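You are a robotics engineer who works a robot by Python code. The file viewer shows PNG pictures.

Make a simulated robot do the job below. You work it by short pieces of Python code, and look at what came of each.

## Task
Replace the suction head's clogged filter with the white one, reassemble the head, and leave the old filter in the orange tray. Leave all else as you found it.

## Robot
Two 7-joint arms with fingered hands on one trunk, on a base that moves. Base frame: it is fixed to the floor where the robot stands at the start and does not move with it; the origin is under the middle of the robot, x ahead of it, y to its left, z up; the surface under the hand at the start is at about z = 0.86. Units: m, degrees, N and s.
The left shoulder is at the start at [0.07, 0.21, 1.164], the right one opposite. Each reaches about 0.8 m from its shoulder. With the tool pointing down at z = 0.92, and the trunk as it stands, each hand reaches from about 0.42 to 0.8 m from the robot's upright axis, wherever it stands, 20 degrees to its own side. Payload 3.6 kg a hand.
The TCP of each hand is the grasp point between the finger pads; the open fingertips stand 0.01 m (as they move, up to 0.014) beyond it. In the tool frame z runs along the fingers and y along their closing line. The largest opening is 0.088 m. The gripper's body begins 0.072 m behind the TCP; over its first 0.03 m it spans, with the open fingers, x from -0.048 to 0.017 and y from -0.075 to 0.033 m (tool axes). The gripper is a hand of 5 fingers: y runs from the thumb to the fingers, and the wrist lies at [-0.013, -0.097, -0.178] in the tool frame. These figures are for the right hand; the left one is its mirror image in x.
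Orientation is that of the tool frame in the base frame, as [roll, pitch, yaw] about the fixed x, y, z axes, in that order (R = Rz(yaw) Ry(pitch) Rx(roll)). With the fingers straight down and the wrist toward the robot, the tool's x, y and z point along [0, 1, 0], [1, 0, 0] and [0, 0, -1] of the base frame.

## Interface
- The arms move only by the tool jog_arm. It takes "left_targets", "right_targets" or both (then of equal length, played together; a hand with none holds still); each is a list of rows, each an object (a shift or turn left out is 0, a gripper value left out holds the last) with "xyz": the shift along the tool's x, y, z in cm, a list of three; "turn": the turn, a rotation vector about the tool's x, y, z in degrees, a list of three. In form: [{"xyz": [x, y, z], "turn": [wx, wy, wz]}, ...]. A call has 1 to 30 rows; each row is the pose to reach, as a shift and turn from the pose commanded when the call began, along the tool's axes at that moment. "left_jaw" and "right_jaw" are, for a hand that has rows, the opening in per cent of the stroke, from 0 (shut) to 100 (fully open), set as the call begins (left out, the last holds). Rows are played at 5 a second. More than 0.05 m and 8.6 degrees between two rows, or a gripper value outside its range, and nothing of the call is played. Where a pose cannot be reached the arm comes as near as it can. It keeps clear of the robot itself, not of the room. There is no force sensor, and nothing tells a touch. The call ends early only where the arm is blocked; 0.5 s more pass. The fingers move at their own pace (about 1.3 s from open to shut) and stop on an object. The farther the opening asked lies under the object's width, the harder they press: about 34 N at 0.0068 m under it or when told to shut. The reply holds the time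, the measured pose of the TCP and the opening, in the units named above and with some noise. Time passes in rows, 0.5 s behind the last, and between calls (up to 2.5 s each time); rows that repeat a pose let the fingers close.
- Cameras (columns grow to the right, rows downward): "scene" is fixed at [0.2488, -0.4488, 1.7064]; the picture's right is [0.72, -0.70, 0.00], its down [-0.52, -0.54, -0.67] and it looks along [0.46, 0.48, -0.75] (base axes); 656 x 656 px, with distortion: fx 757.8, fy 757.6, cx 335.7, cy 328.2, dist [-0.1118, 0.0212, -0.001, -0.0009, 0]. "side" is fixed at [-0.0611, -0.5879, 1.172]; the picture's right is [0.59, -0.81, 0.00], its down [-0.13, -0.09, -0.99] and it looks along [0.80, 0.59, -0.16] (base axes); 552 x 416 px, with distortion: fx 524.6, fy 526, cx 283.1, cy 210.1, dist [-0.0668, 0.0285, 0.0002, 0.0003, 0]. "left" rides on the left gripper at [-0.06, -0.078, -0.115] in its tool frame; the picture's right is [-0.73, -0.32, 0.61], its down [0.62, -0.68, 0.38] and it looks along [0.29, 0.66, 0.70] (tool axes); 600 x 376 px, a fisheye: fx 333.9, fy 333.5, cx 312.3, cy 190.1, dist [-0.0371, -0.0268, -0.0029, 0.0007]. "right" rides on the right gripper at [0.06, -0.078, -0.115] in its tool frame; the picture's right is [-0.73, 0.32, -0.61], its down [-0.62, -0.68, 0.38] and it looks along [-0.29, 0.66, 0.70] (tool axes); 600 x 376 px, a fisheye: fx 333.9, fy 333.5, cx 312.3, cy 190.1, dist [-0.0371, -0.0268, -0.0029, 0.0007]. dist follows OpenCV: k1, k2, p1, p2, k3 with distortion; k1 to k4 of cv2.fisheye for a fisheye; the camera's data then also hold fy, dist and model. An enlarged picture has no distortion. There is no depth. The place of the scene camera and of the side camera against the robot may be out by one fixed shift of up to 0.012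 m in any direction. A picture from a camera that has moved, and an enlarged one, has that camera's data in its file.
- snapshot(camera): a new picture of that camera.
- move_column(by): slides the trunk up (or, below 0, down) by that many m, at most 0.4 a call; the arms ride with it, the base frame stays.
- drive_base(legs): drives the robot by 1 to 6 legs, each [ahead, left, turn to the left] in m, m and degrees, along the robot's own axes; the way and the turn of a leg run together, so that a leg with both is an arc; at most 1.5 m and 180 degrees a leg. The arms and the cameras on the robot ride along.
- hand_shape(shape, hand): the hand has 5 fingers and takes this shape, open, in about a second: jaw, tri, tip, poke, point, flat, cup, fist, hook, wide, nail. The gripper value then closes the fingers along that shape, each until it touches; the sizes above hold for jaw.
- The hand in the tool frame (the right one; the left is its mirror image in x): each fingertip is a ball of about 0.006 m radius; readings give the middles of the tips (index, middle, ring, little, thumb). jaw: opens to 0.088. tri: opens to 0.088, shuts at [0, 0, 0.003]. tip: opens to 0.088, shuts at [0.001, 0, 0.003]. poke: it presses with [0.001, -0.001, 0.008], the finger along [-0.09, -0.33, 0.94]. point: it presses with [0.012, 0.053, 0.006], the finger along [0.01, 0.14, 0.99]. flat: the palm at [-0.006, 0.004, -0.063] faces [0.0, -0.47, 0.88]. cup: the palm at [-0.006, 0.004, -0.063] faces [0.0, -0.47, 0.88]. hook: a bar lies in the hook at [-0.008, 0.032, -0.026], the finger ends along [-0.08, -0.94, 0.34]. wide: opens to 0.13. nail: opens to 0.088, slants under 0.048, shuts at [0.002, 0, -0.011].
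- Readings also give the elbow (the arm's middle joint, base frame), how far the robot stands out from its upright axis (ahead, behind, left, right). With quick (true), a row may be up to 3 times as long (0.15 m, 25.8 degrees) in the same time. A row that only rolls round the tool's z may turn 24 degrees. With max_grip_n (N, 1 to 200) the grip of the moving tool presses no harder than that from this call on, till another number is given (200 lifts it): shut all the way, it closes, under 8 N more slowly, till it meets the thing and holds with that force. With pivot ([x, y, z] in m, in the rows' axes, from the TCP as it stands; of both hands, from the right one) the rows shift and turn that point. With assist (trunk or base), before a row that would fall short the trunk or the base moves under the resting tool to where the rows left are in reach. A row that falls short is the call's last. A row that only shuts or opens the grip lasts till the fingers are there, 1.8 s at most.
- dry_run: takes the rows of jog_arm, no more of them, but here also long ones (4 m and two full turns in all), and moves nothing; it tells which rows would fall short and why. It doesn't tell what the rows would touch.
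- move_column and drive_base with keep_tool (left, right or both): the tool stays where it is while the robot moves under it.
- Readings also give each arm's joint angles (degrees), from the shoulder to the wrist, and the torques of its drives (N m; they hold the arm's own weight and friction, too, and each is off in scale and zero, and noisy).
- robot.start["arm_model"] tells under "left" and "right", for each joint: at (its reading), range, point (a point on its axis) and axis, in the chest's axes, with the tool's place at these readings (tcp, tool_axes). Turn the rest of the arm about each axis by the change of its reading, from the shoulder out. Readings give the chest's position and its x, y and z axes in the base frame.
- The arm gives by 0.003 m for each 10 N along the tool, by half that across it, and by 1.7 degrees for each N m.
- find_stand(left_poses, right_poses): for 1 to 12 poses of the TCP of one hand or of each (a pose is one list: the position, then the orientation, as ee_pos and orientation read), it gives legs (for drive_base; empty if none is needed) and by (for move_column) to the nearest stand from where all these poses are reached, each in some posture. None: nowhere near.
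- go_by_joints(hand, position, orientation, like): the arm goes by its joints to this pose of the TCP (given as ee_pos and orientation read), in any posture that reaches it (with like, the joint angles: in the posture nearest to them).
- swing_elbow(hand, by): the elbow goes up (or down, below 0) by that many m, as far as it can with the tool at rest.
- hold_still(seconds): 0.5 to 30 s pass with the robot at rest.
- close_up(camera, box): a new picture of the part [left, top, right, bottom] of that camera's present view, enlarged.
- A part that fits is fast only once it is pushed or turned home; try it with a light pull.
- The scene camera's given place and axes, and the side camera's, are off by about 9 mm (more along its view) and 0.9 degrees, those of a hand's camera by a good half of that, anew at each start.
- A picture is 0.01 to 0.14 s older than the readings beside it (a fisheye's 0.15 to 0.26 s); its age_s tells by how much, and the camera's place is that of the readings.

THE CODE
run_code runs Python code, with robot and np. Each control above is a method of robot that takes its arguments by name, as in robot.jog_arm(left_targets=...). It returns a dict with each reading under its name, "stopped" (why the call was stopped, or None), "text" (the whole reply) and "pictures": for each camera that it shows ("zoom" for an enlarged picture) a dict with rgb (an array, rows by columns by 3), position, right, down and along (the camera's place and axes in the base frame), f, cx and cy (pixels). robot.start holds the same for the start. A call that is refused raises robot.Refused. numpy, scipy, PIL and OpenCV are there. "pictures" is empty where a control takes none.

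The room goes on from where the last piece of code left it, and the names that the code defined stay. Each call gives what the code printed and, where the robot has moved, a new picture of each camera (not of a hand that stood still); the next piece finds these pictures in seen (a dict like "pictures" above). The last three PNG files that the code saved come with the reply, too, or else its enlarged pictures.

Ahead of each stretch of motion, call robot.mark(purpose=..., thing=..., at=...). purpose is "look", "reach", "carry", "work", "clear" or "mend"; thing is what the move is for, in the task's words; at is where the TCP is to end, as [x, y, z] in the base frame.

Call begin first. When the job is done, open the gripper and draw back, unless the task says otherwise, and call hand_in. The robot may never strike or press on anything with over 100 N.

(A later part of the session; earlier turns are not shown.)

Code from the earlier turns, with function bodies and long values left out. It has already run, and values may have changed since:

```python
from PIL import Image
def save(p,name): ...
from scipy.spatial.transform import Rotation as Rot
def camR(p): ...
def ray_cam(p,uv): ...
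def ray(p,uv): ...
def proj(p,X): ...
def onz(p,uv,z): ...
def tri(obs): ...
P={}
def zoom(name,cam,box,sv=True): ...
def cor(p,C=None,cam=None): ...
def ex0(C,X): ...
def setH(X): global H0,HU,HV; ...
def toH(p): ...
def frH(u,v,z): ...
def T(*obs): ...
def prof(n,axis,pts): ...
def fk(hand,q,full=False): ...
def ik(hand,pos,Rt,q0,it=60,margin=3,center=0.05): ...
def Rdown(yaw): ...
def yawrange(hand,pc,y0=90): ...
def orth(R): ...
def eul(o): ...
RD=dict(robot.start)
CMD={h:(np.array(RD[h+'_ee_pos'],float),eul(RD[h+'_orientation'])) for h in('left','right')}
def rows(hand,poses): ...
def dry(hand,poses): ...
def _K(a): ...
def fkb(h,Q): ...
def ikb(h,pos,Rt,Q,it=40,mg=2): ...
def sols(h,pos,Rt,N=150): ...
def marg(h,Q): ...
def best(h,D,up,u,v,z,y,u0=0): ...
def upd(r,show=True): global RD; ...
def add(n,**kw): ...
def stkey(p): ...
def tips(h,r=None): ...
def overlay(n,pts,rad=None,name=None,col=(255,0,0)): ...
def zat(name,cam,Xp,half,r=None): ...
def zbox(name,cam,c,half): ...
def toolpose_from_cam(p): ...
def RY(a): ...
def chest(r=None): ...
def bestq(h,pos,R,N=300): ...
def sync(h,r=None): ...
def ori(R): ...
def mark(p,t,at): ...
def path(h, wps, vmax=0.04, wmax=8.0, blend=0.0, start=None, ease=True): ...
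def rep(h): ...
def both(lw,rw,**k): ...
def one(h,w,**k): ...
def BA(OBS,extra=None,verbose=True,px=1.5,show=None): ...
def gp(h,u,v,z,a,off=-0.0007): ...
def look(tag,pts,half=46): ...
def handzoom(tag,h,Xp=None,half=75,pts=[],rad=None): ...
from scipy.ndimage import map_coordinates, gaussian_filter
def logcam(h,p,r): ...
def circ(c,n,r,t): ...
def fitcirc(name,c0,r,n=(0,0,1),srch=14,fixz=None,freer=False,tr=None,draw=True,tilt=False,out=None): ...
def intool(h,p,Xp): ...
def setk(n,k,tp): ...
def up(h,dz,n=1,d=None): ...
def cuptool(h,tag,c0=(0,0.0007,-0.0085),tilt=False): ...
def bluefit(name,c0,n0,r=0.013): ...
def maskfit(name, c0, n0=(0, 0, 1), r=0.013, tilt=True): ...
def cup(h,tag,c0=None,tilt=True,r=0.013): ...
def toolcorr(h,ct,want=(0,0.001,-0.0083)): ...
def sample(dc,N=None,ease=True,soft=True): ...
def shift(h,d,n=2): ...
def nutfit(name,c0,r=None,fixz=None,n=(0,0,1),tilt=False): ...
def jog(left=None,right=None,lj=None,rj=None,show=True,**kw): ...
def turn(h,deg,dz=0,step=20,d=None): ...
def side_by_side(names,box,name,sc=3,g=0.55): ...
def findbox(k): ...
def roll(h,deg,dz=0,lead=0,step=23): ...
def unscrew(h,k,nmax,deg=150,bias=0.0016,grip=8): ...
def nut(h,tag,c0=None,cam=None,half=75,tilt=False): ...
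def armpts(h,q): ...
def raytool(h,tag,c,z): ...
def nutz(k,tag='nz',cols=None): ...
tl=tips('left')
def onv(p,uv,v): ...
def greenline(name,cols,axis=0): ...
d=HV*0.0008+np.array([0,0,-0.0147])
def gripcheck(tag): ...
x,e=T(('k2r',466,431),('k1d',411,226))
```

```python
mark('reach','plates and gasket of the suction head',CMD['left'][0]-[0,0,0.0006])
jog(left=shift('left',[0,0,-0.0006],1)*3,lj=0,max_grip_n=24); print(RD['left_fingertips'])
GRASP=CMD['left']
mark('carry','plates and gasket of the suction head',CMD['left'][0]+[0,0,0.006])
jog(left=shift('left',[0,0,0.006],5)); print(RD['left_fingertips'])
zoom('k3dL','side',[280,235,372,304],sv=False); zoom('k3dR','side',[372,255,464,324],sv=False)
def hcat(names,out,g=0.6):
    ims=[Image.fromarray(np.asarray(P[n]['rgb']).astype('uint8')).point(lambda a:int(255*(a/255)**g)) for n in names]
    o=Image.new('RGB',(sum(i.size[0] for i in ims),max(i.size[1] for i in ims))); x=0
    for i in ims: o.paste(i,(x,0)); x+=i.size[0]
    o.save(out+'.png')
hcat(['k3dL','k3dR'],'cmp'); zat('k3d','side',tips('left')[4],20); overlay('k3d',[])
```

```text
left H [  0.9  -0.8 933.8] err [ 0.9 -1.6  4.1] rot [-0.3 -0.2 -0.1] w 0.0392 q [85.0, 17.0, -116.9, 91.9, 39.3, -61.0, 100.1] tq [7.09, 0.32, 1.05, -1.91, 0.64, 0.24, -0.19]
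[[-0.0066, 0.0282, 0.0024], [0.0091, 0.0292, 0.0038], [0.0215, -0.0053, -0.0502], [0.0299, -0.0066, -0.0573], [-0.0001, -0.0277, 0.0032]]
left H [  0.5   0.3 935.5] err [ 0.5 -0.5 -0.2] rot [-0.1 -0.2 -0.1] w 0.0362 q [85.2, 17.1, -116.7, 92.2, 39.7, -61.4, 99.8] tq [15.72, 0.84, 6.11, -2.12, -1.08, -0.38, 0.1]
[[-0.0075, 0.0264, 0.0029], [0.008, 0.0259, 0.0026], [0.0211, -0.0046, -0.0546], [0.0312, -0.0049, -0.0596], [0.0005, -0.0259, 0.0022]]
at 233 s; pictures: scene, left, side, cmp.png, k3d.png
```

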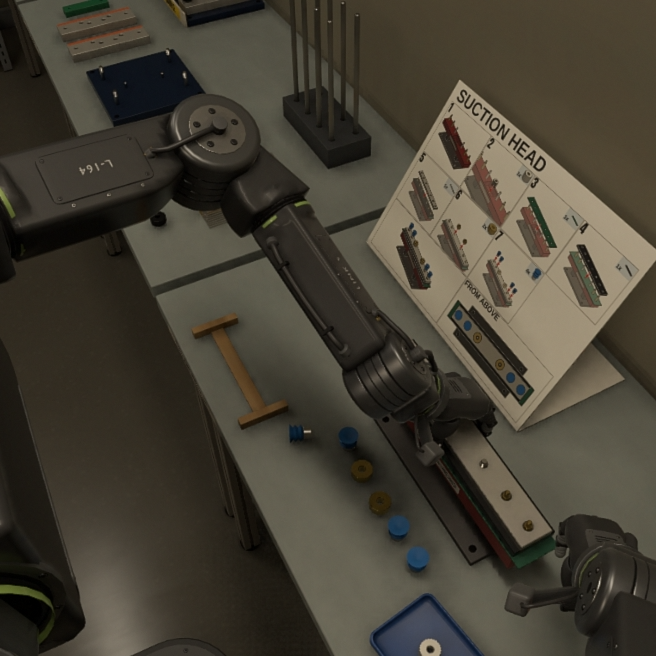

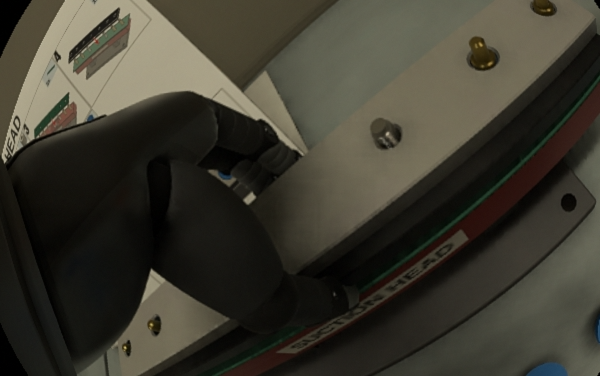

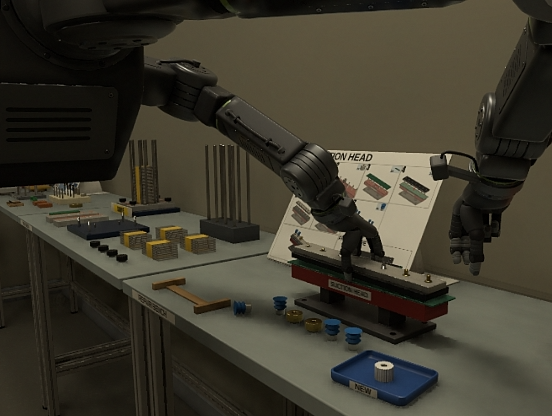

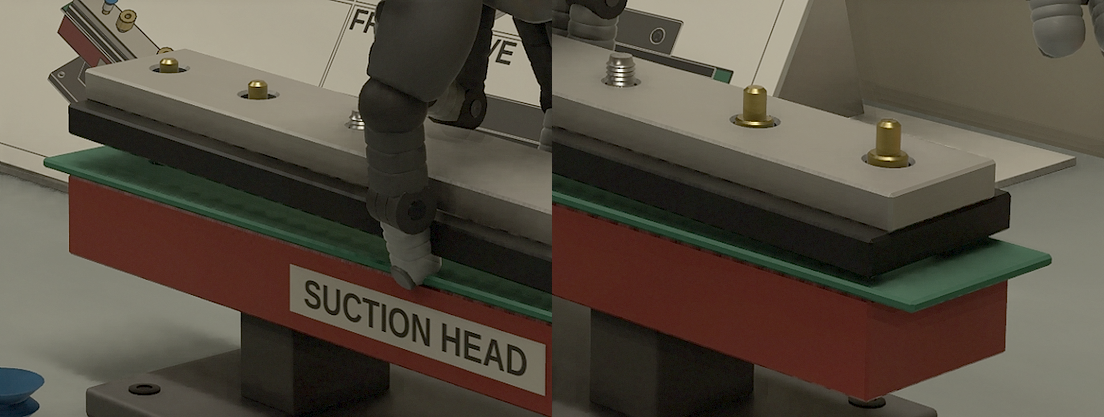

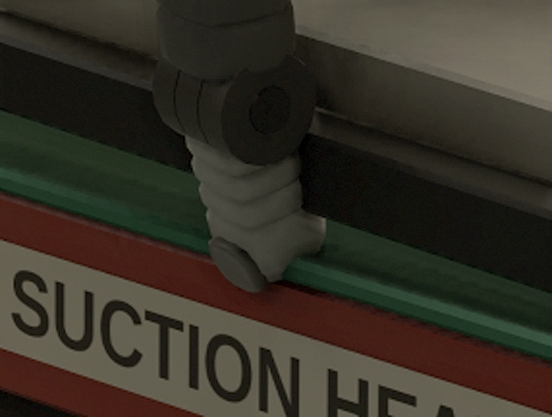

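```python
mark('mend','plates and gasket of the suction head',GRASP[0]-[0,0,0.0022])
jog(left=shift('left',[0,0,-0.002],3),lj=0,max_grip_n=4); print(RD['left_fingertips'])
jog(left=shift('left',[0,0,-0.002],3),lj=58); print(RD['left_fingertips'])
d=GRASP[0]-[0,0,0.0022]-CMD['left'][0]
jog(left=up('left',0)+shift('left',d,3),lj=71); print(RD['left_fingertips'])
gripcheck('k4')
zoom('k4dL','side',[280,235,372,304],sv=False); zoom('k4dR','side',[372,255,464,324],sv=False); hcat(['k4dL','k4dR'],'cmp')
overlay('k4d',[tips('left')[4]],0.006); overlay('k4r',tips('left')[[0,1,4]],0.006)
```

```text
left H [  0.4   0.2 935.7] err [ 0.4 -0.6  2. ] rot [-0.  -0.1 -0.1] w 0.0412 q [85.2, 17.1, -116.6, 92.1, 39.8, -61.4, 99.7] tq [12.45, 0.01, 4.88, -0.95, -0.48, 0.12, 0.08]
[[-0.0075, 0.0264, 0.0029], [0.0078, 0.0273, 0.0031], [0.0209, -0.003, -0.0553], [0.0312, -0.0049, -0.0596], [0.0, -0.0279, 0.0026]]
left H [  0.5   0.7 931.7] err [ 0.5 -0.1  0. ] rot [ 0.1 -0.   0.1] w 0.0532 q [84.8, 17.0, -116.7, 91.6, 39.6, -61.0, 99.6] tq [13.8, 0.05, 5.4, -0.67, -0.59, -0.16, 0.13]
[[-0.0082, 0.0309, 0.0034], [0.0091, 0.0328, 0.0033], [0.0204, -0.0043, -0.0536], [0.0313, -0.0052, -0.0583], [-0.0003, -0.0343, 0.0031]]
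left H [  2.2  -0.2 928. ] err [ 2.2 -1.   0.5] rot [ 0.1 -0.   0.1] w 0.064 q [84.3, 16.8, -116.8, 91.2, 39.2, -60.9, 99.7] tq [12.87, -0.71, 5.21, -1.23, -0.58, -0.09, 0.14]
[[-0.0065, 0.0372, 0.003], [0.0069, 0.0365, 0.0031], [0.0211, -0.0059, -0.0472], [0.031, -0.0071, -0.0522], [0.0001, -0.0373, 0.0027]]
[array([ -4.3,  37.1, 925.8]), array([  9.1,  36.3, 925.7]), array([  2.2, -37.4, 924.5])]
at 237 s; pictures: scene, left, side, cmp.png, k4d.png, k4r.png
```

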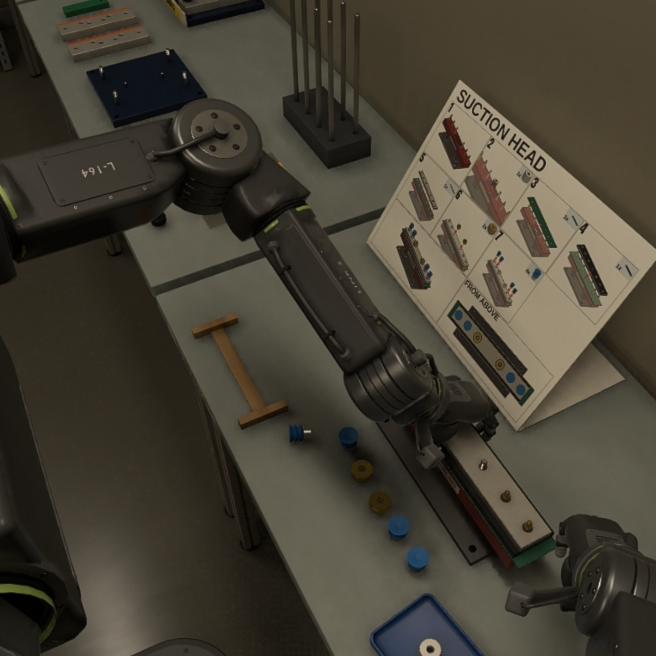

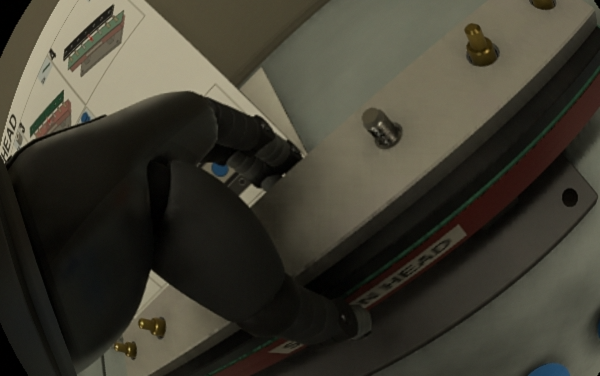

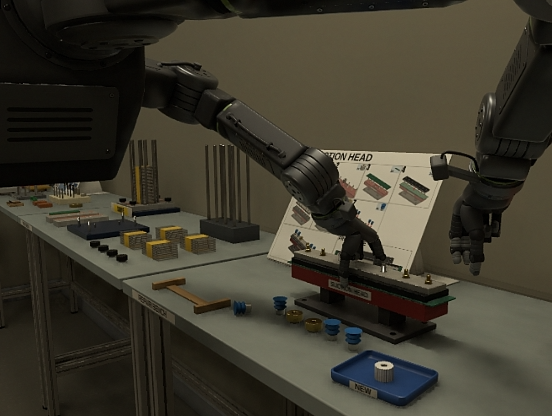

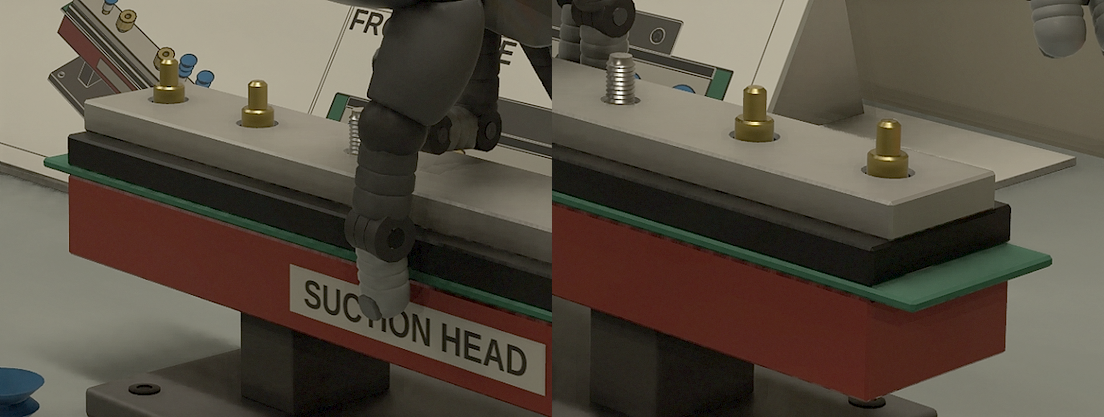

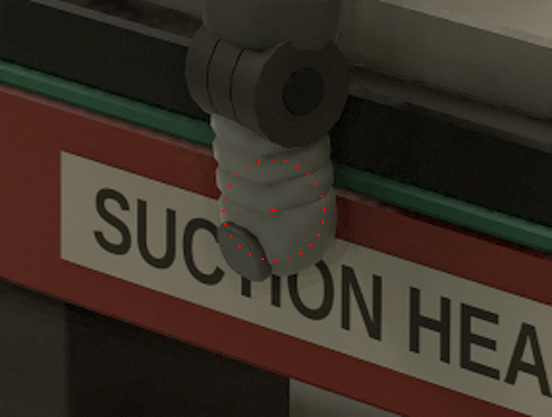

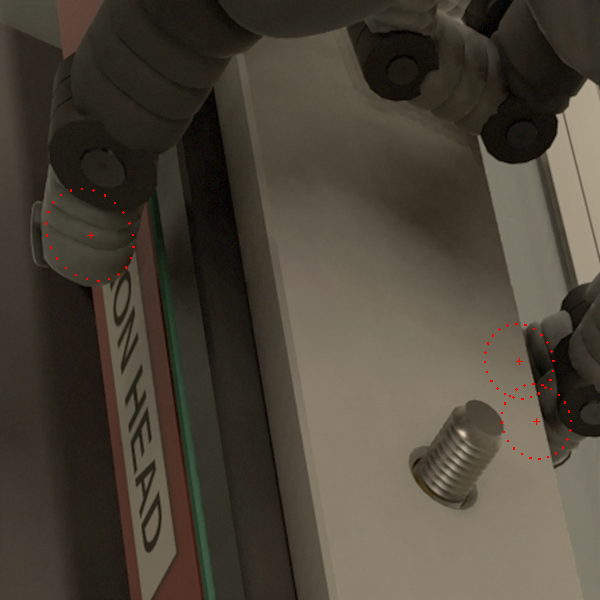

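```python
x,e=T(('k4d',279,221),('k4r',88,238)); print(toH(x)*1000,e)
print(toH(toolpose_from_cam(P['k4l'])[0])*1000)
side_by_side(['stk_dL','k4dL'],(20,40,320,200),'cmp1',sc=3); side_by_side(['stk_dR','k4dR'],(220,110,520,320),'cmp2',sc=3)
zat('k4e','right',frH(-0.14,0,0.945),60); overlay('k4e',[])
```

```text
[  1.8841 -37.3981 923.6   ] [0.000498182221904979, 0.0004981822219048218]
[ -0.6107   0.9659 928.7239]
at 237 s; pictures: cmp1.png, cmp2.png, k4e.png
```

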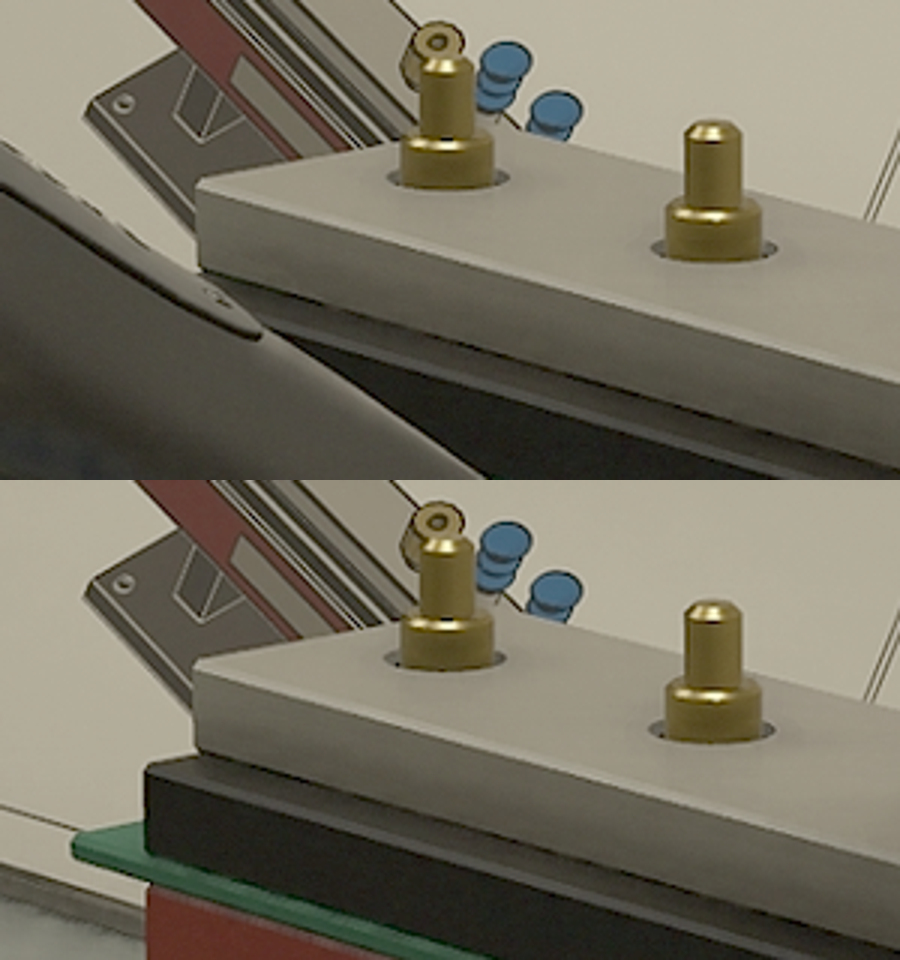

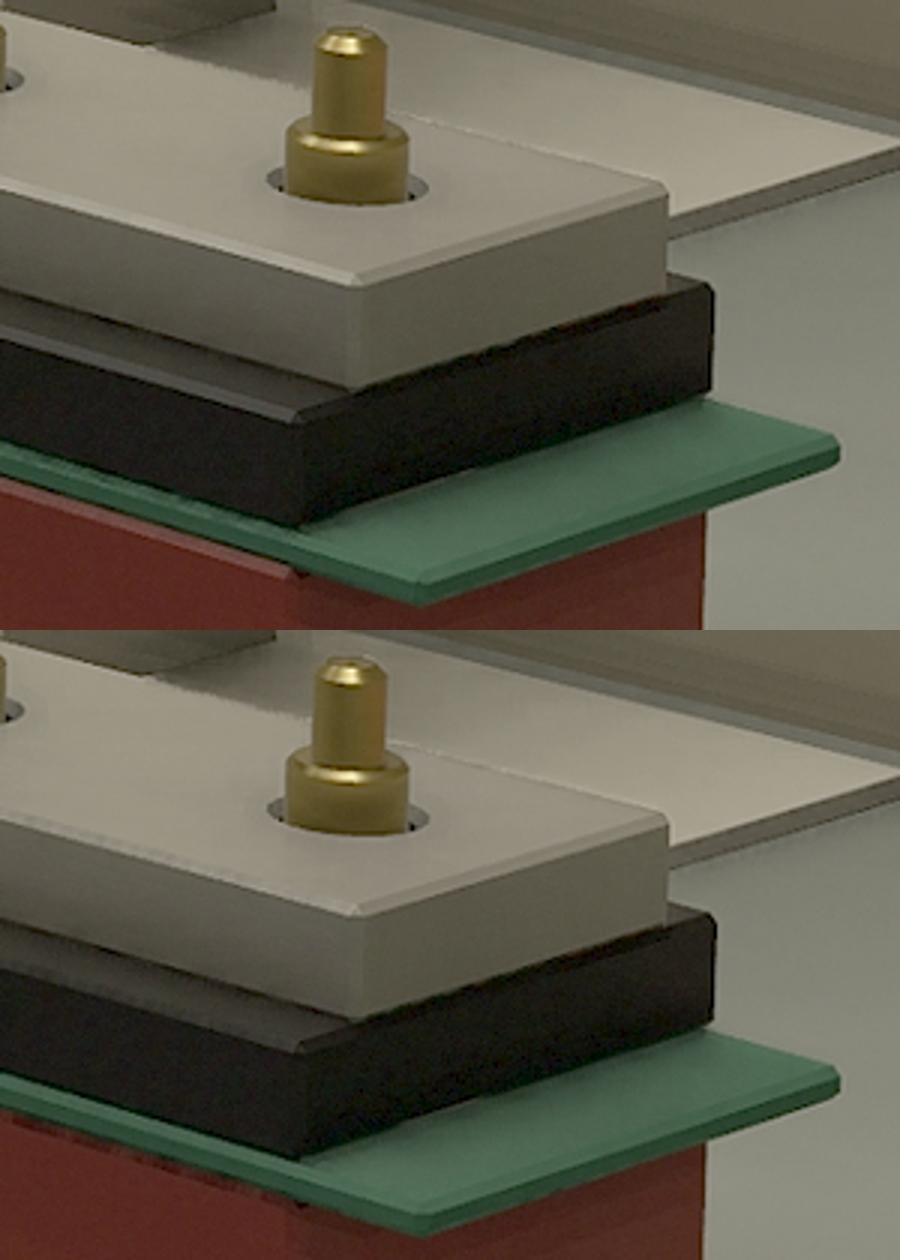

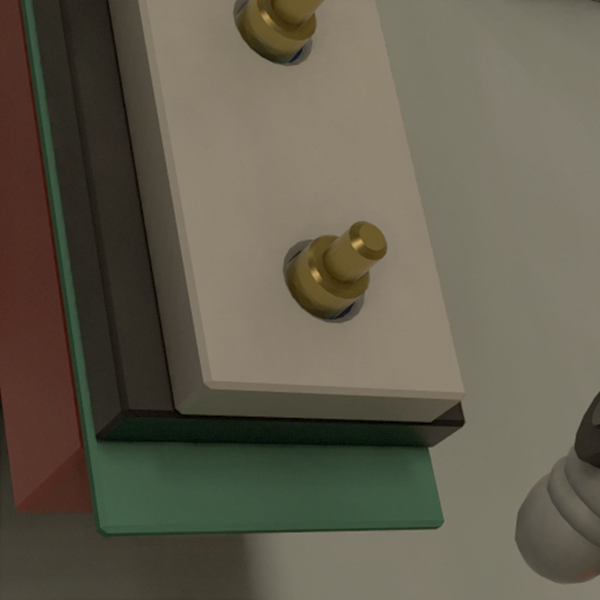

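```python
mark('reach','plates and gasket of the suction head',CMD['left'][0]-HU*0.001)
jog(left=shift('left',-HU*0.001,1)*3,lj=0,max_grip_n=10); print(RD['left_fingertips'])
GRASP=CMD['left']; zat('k5d0','side',tips('left')[4],20); overlay('k5d0',[])
mark('carry','plates and gasket of the suction head',CMD['left'][0]+[0,0,0.007])
jog(left=shift('left',[0,0,0.007],5)); print(RD['left_fingertips'])
zoom('k5dL','side',[280,235,372,304],sv=False); zoom('k5dR','side',[372,255,464,324],sv=False)
hcat(['k5dL','k5dR'],'cmp'); zat('k5d','side',tips('left')[4],20); overlay('k5d',[])
```

```text
left H [ -1.    0.6 927. ] err [-0.  -0.2 -0.5] rot [-0.  -0.1 -0.1] w 0.0441 q [85.0, 16.2, -117.9, 90.9, 39.6, -60.2, 100.4] tq [13.66, 1.37, 4.94, -1.47, -0.57, -0.64, 0.1]
[[-0.0076, 0.0267, 0.003], [0.0073, 0.0283, 0.0024], [0.0211, -0.0055, -0.0544], [0.0314, -0.006, -0.0573], [0.0012, -0.0296, 0.0034]]
left H [ -1.4  -0.  936.9] err [-0.4 -0.8  2.4] rot [-0.1 -0.2 -0. ] w 0.0422 q [85.9, 16.7, -117.3, 92.0, 40.3, -61.0, 100.0] tq [11.51, 1.06, 3.58, -1.13, 0.0, -0.42, -0.01]
[[-0.008, 0.0261, 0.0028], [0.0072, 0.0271, 0.0028], [0.021, -0.0032, -0.0548], [0.0312, -0.0049, -0.0591], [0.0008, -0.0295, 0.0026]]
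at 241 s; pictures: scene, left, side, k5d0.png, cmp.png, k5d.png
```

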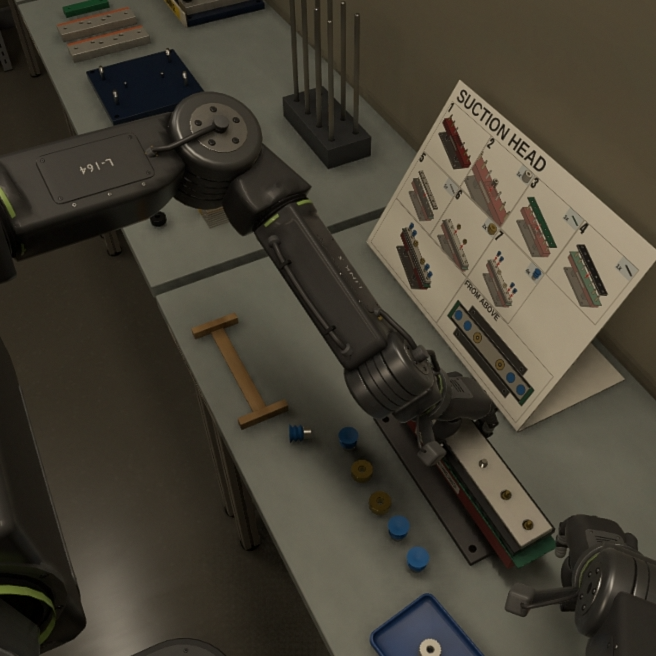

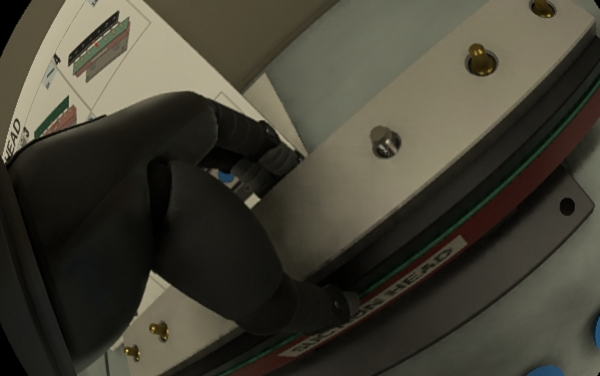

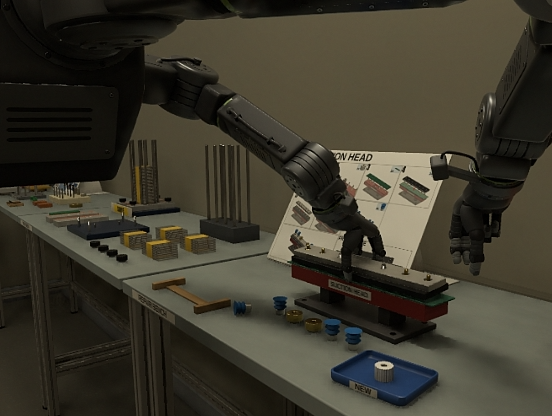

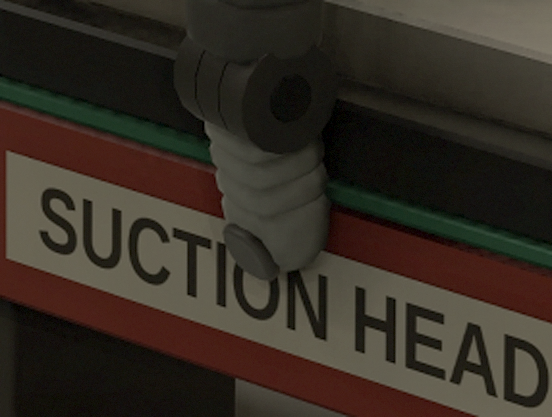

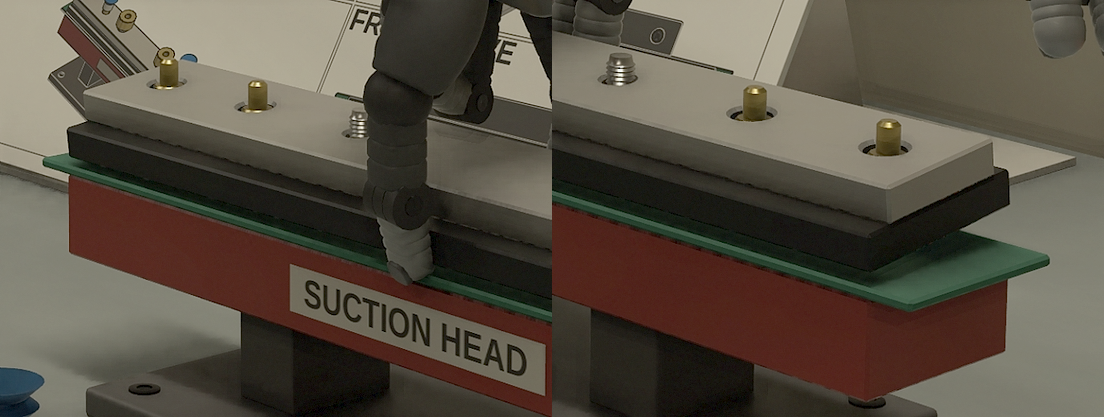

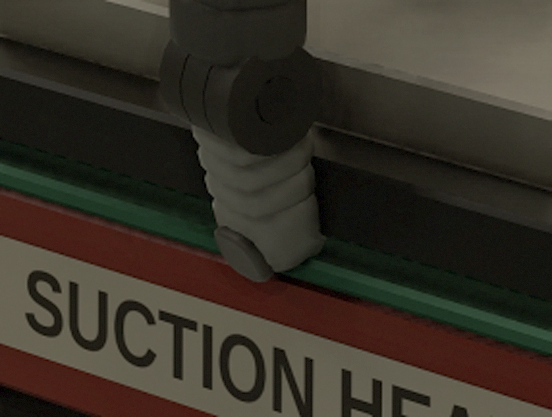

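```python
mark('carry','cover and black plate',CMD['left'][0]+[0,0,0.016])
jog(left=shift('left',[0,0,0.016],6)); print(RD['left_fingertips'])
zoom('k6dL','side',[280,225,372,294],sv=False); zoom('k6dR','side',[372,245,464,314],sv=False)
hcat(['k6dL','k6dR'],'cmp'); zat('k6d','side',tips('left')[4],20); overlay('k6d',[])
zat('k6e','right',frH(-0.13,0,0.955),70); overlay('k6e',[])
```

```text
left H [ -0.5   0.7 942.2] err [ 0.5 -0.1 -8.3] rot [ 0.2  0.7 -0. ] w 0.0415 q [86.7, 17.2, -116.6, 93.2, 41.7, -61.8, 99.2] tq [24.17, -0.47, 12.63, -1.44, -2.37, -0.13, 0.23]
[[-0.0083, 0.0269, 0.0037], [0.0078, 0.0268, 0.004], [0.021, -0.0032, -0.0548], [0.0312, -0.0049, -0.0591], [0.0002, -0.0299, 0.003]]
at 242 s; pictures: scene, left, side, cmp.png, k6d.png, k6e.png
```

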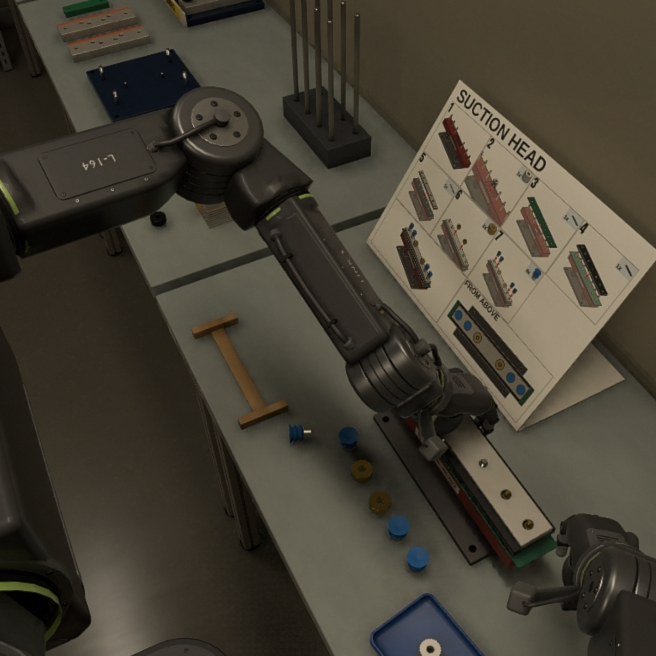

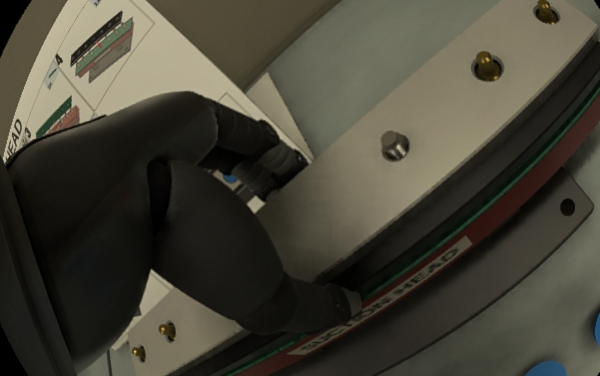

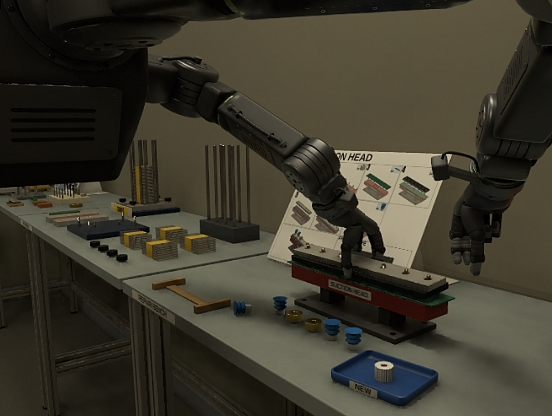

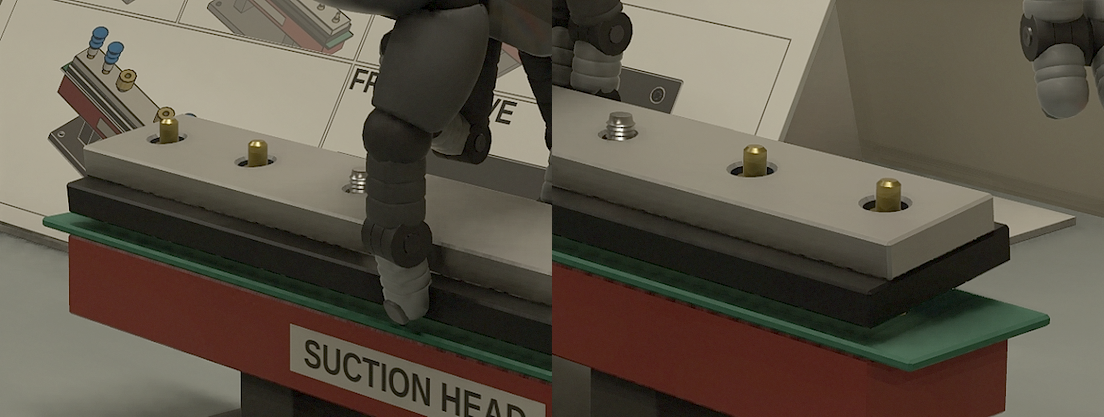

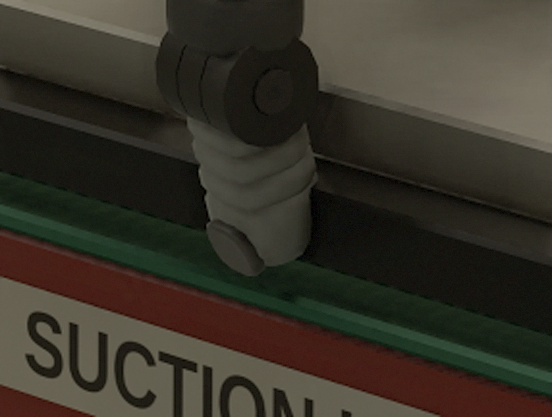

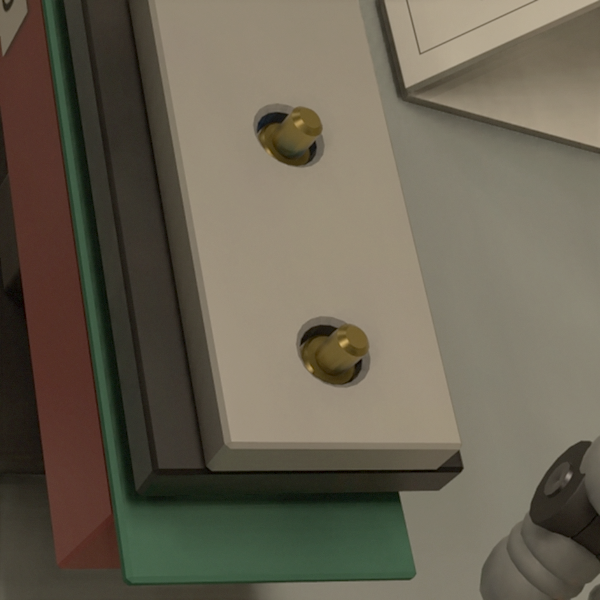

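```python
def rotabout(h,rv,about,d=(0,0,0),n=3,w=None):
    p,R=CMD[h]; out=[]
    for s in (w or {1:[1],2:[.97,1],3:[.6,.98,1],4:[.4,.78,.99,1]}.get(n) or list(np.linspace(0,.99,n)[1:])+[1]):
        Q=Rot.from_rotvec(np.array(rv)*s,degrees=True).as_matrix(); out.append((about+Q@(p-about)+np.array(d)*s,Q@R))
    return out
ps=rotabout('left',HU*5.5,CMD['left'][0]-[0,0,0.004],d=[0,0,-0.007],n=4)
mark('mend','cover and black plate',ps[-1][0])
jog(left=ps); print(RD['left_fingertips'])
zoom('k7dL','side',[280,225,372,294],sv=False); zoom('k7dR','side',[372,245,464,314],sv=False)
hcat(['k7dL','k7dR'],'cmp'); zat('k7d','side',tips('left')[4],20); overlay('k7d',[])
zat('k7e','right',frH(-0.13,0,0.955),70); overlay('k7e',[])
```

```text
left H [ -1.6   1.8 950.1] err [-0.6  0.6  6.6] rot [-0.1 -0.8 -0. ] w 0.0325 q [87.3, 16.6, -115.0, 89.4, 49.5, -60.2, 92.7] tq [8.21, -0.73, 1.98, -0.9, 0.52, -0.03, -0.02]
[[-0.0072, 0.0201, 0.0031], [0.0078, 0.0201, 0.003], [0.021, -0.0032, -0.0548], [0.0312, -0.0049, -0.0591], [0.0001, -0.0233, 0.0018]]
at 243 s; pictures: scene, left, side, cmp.png, k7d.png, k7e.png
```

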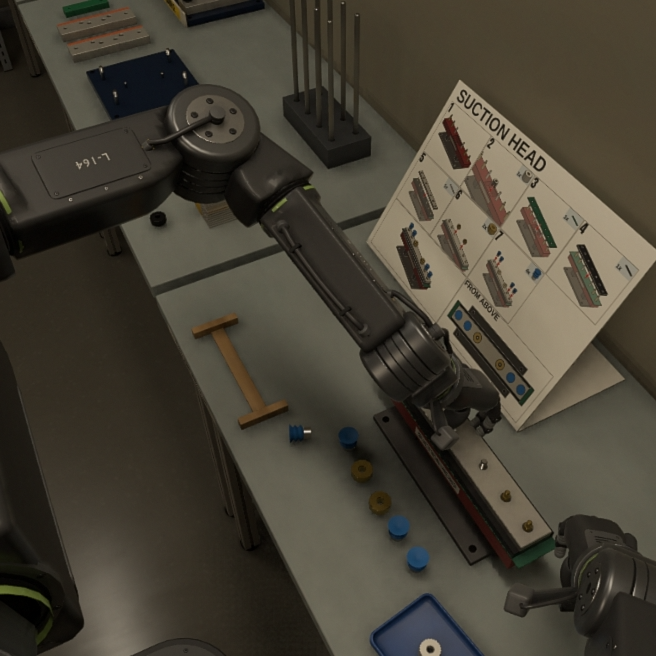

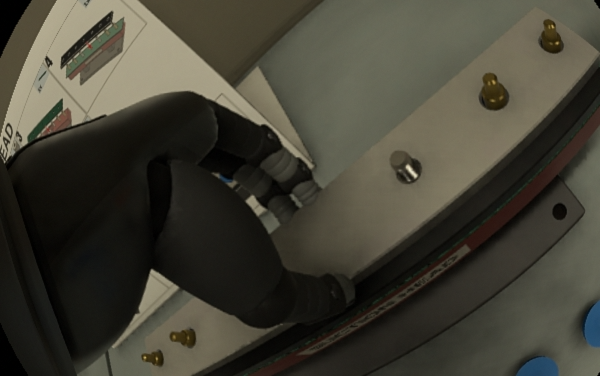

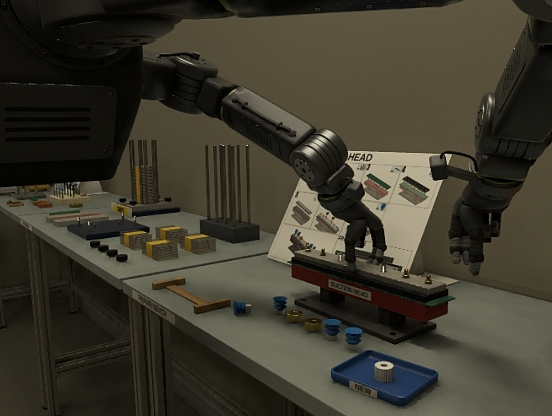

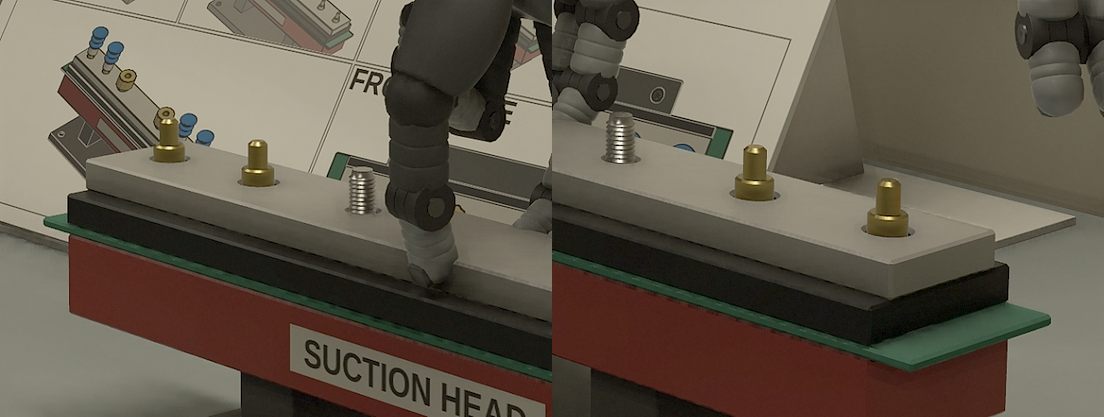

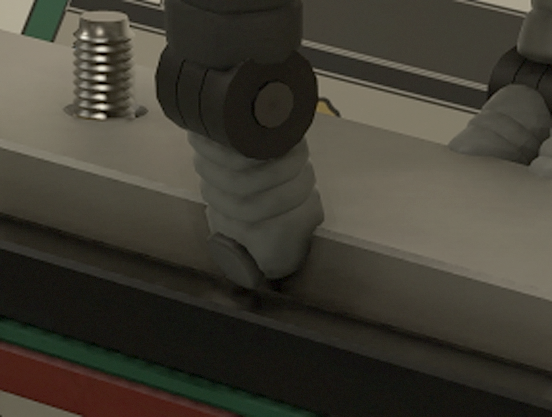

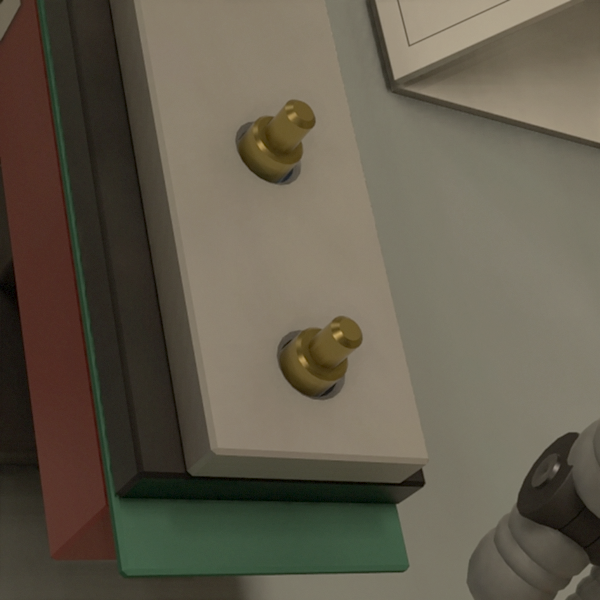

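```python
tg=frH(0.0,0.0003,0.9355)
mark('mend','cover and black plate',tg)
p,R=CMD['left']
ps=[(p+[0,0,0.002],R)]+sample(path('left',[(np.r_[tg[:2],0.943],RY(0)),(tg,RY(0))],vmax=0.004,wmax=3,blend=0.002,start=(p+[0,0,0.002],R)))
jog(left=ps,lj=74); print(RD['left_fingertips'])
gripcheck('k8')
```

```text
left H [  0.6   0.3 935.5] err [0.6 0.  0. ] rot [-0.1  0.1 -0. ] w 0.0644 q [86.8, 16.7, -117.5, 91.7, 43.0, -60.2, 98.5] tq [12.98, -0.7, 5.33, -1.34, -0.5, -0.04, 0.09]
[[-0.007, 0.0382, 0.0034], [0.0077, 0.0394, 0.0034], [0.021, -0.0065, -0.0455], [0.0317, -0.0071, -0.0517], [-0.0008, -0.0386, 0.0016]]
[array([ -6.4,  38.5, 932. ]), array([  8.3,  39.7, 932. ]), array([ -0.1, -38.3, 934. ])]
at 245 s; pictures: scene, left, side, k8d.png, k8r.png, k8l.png
```

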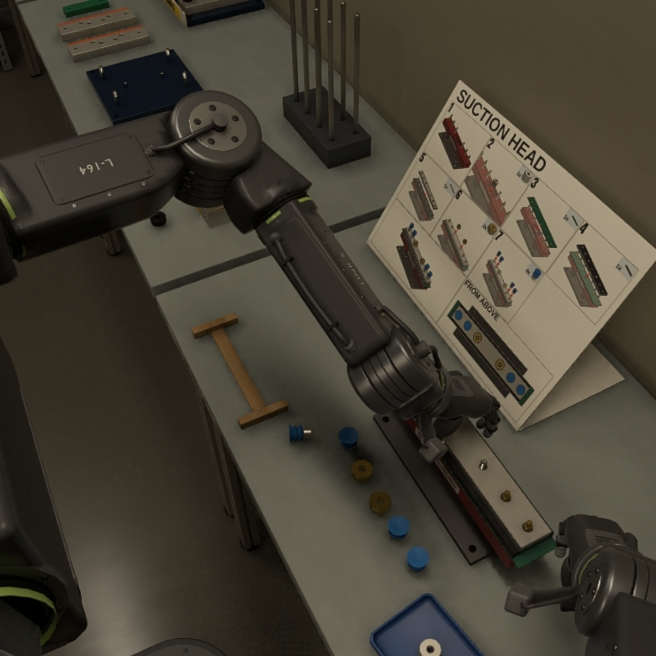

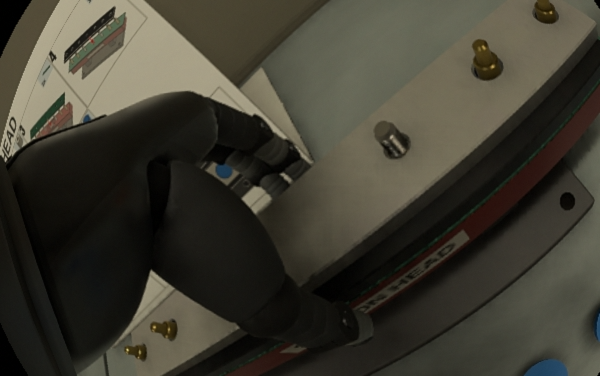

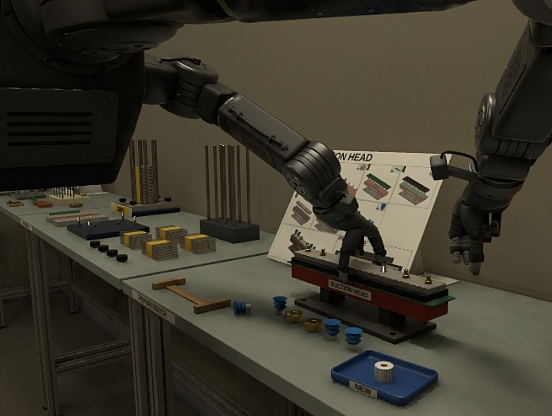

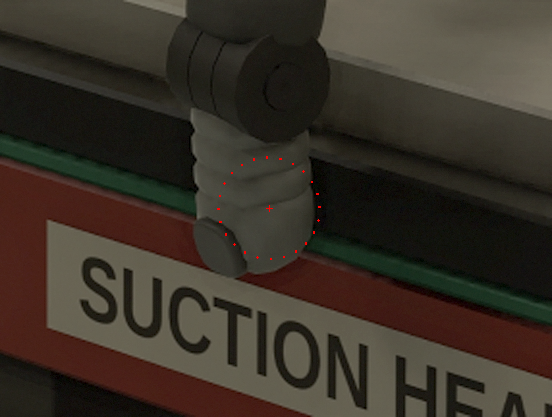

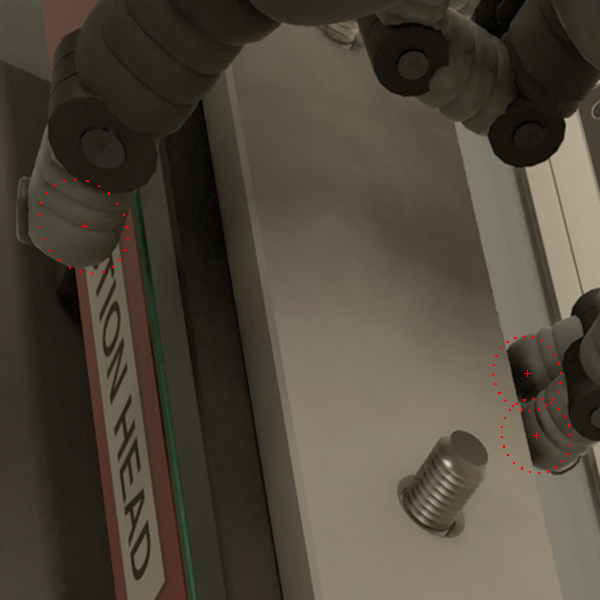

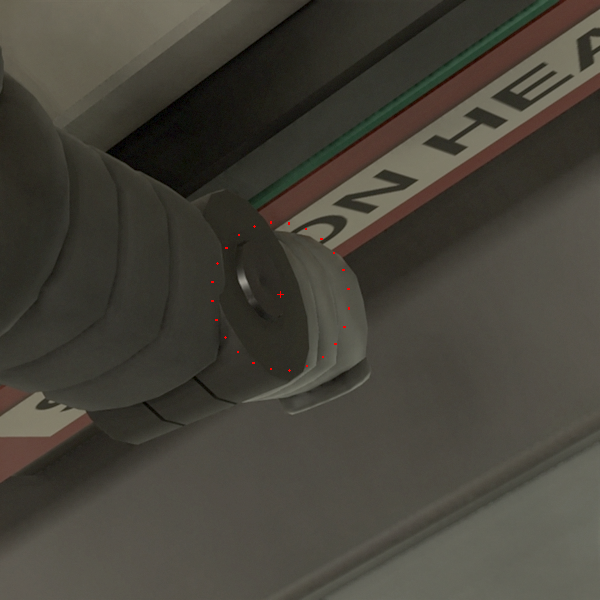

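```python
x,e=T(('k8d',257,216),('k8r',76,221)); print(toH(x)*1000,e)
d=-HU*0.0006+np.array([0,0,-0.0007])
mark('reach','cover and black plate',CMD['left'][0]+d)
jog(left=shift('left',d,1)*3,lj=53,max_grip_n=14); print(RD['left_fingertips'])
GRASP=CMD['left']
mark('carry','cover and black plate',CMD['left'][0]+[0,0,0.006])
jog(left=shift('left',[0,0,0.006],5)); print(RD['left_fingertips'])
def sidepair(tag,dy=0):
    zoom(tag+'dL','side',[280,225+dy,372,294+dy],sv=False); zoom(tag+'dR','side',[372,245+dy,464,314+dy],sv=False); hcat([tag+'dL',tag+'dR'],'cmp')
sidepair('k9'); zat('k9d','side',tips('left')[4],20); overlay('k9d',[])
zat('k9e','right',frH(-0.13,0,0.955),70); overlay('k9e',[])
```

```text
[  1.4603 -38.9079 932.9165] [0.00021478617272270312, 0.000214786172722661]
left H [  1.    2.5 936.3] err [1.6 2.2 1.5] rot [-0.1  0.   0.1] w 0.0454 q [86.9, 16.7, -117.4, 91.7, 43.0, -60.3, 98.6] tq [10.71, -0.05, 3.92, -0.87, -0.2, -0.02, 0.09]
[[-0.0084, 0.0289, 0.0032], [0.008, 0.0295, 0.0026], [0.0213, -0.0051, -0.0529], [0.0301, -0.005, -0.0579], [0.0001, -0.0299, 0.0028]]
left H [ -1.1   0.  940.7] err [-0.5 -0.3 -0.1] rot [-0.1  0.   0.1] w 0.0455 q [87.3, 16.9, -117.0, 92.4, 43.4, -60.9, 98.5] tq [12.58, -0.75, 5.1, -0.98, -0.28, -0.03, 0.04]
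[[-0.0084, 0.0289, 0.0032], [0.008, 0.0292, 0.0034], [0.0212, -0.0052, -0.051], [0.0306, -0.0061, -0.0562], [0.0001, -0.0299, 0.0028]]
at 248 s; pictures: scene, left, side, cmp.png, k9d.png, k9e.png
```

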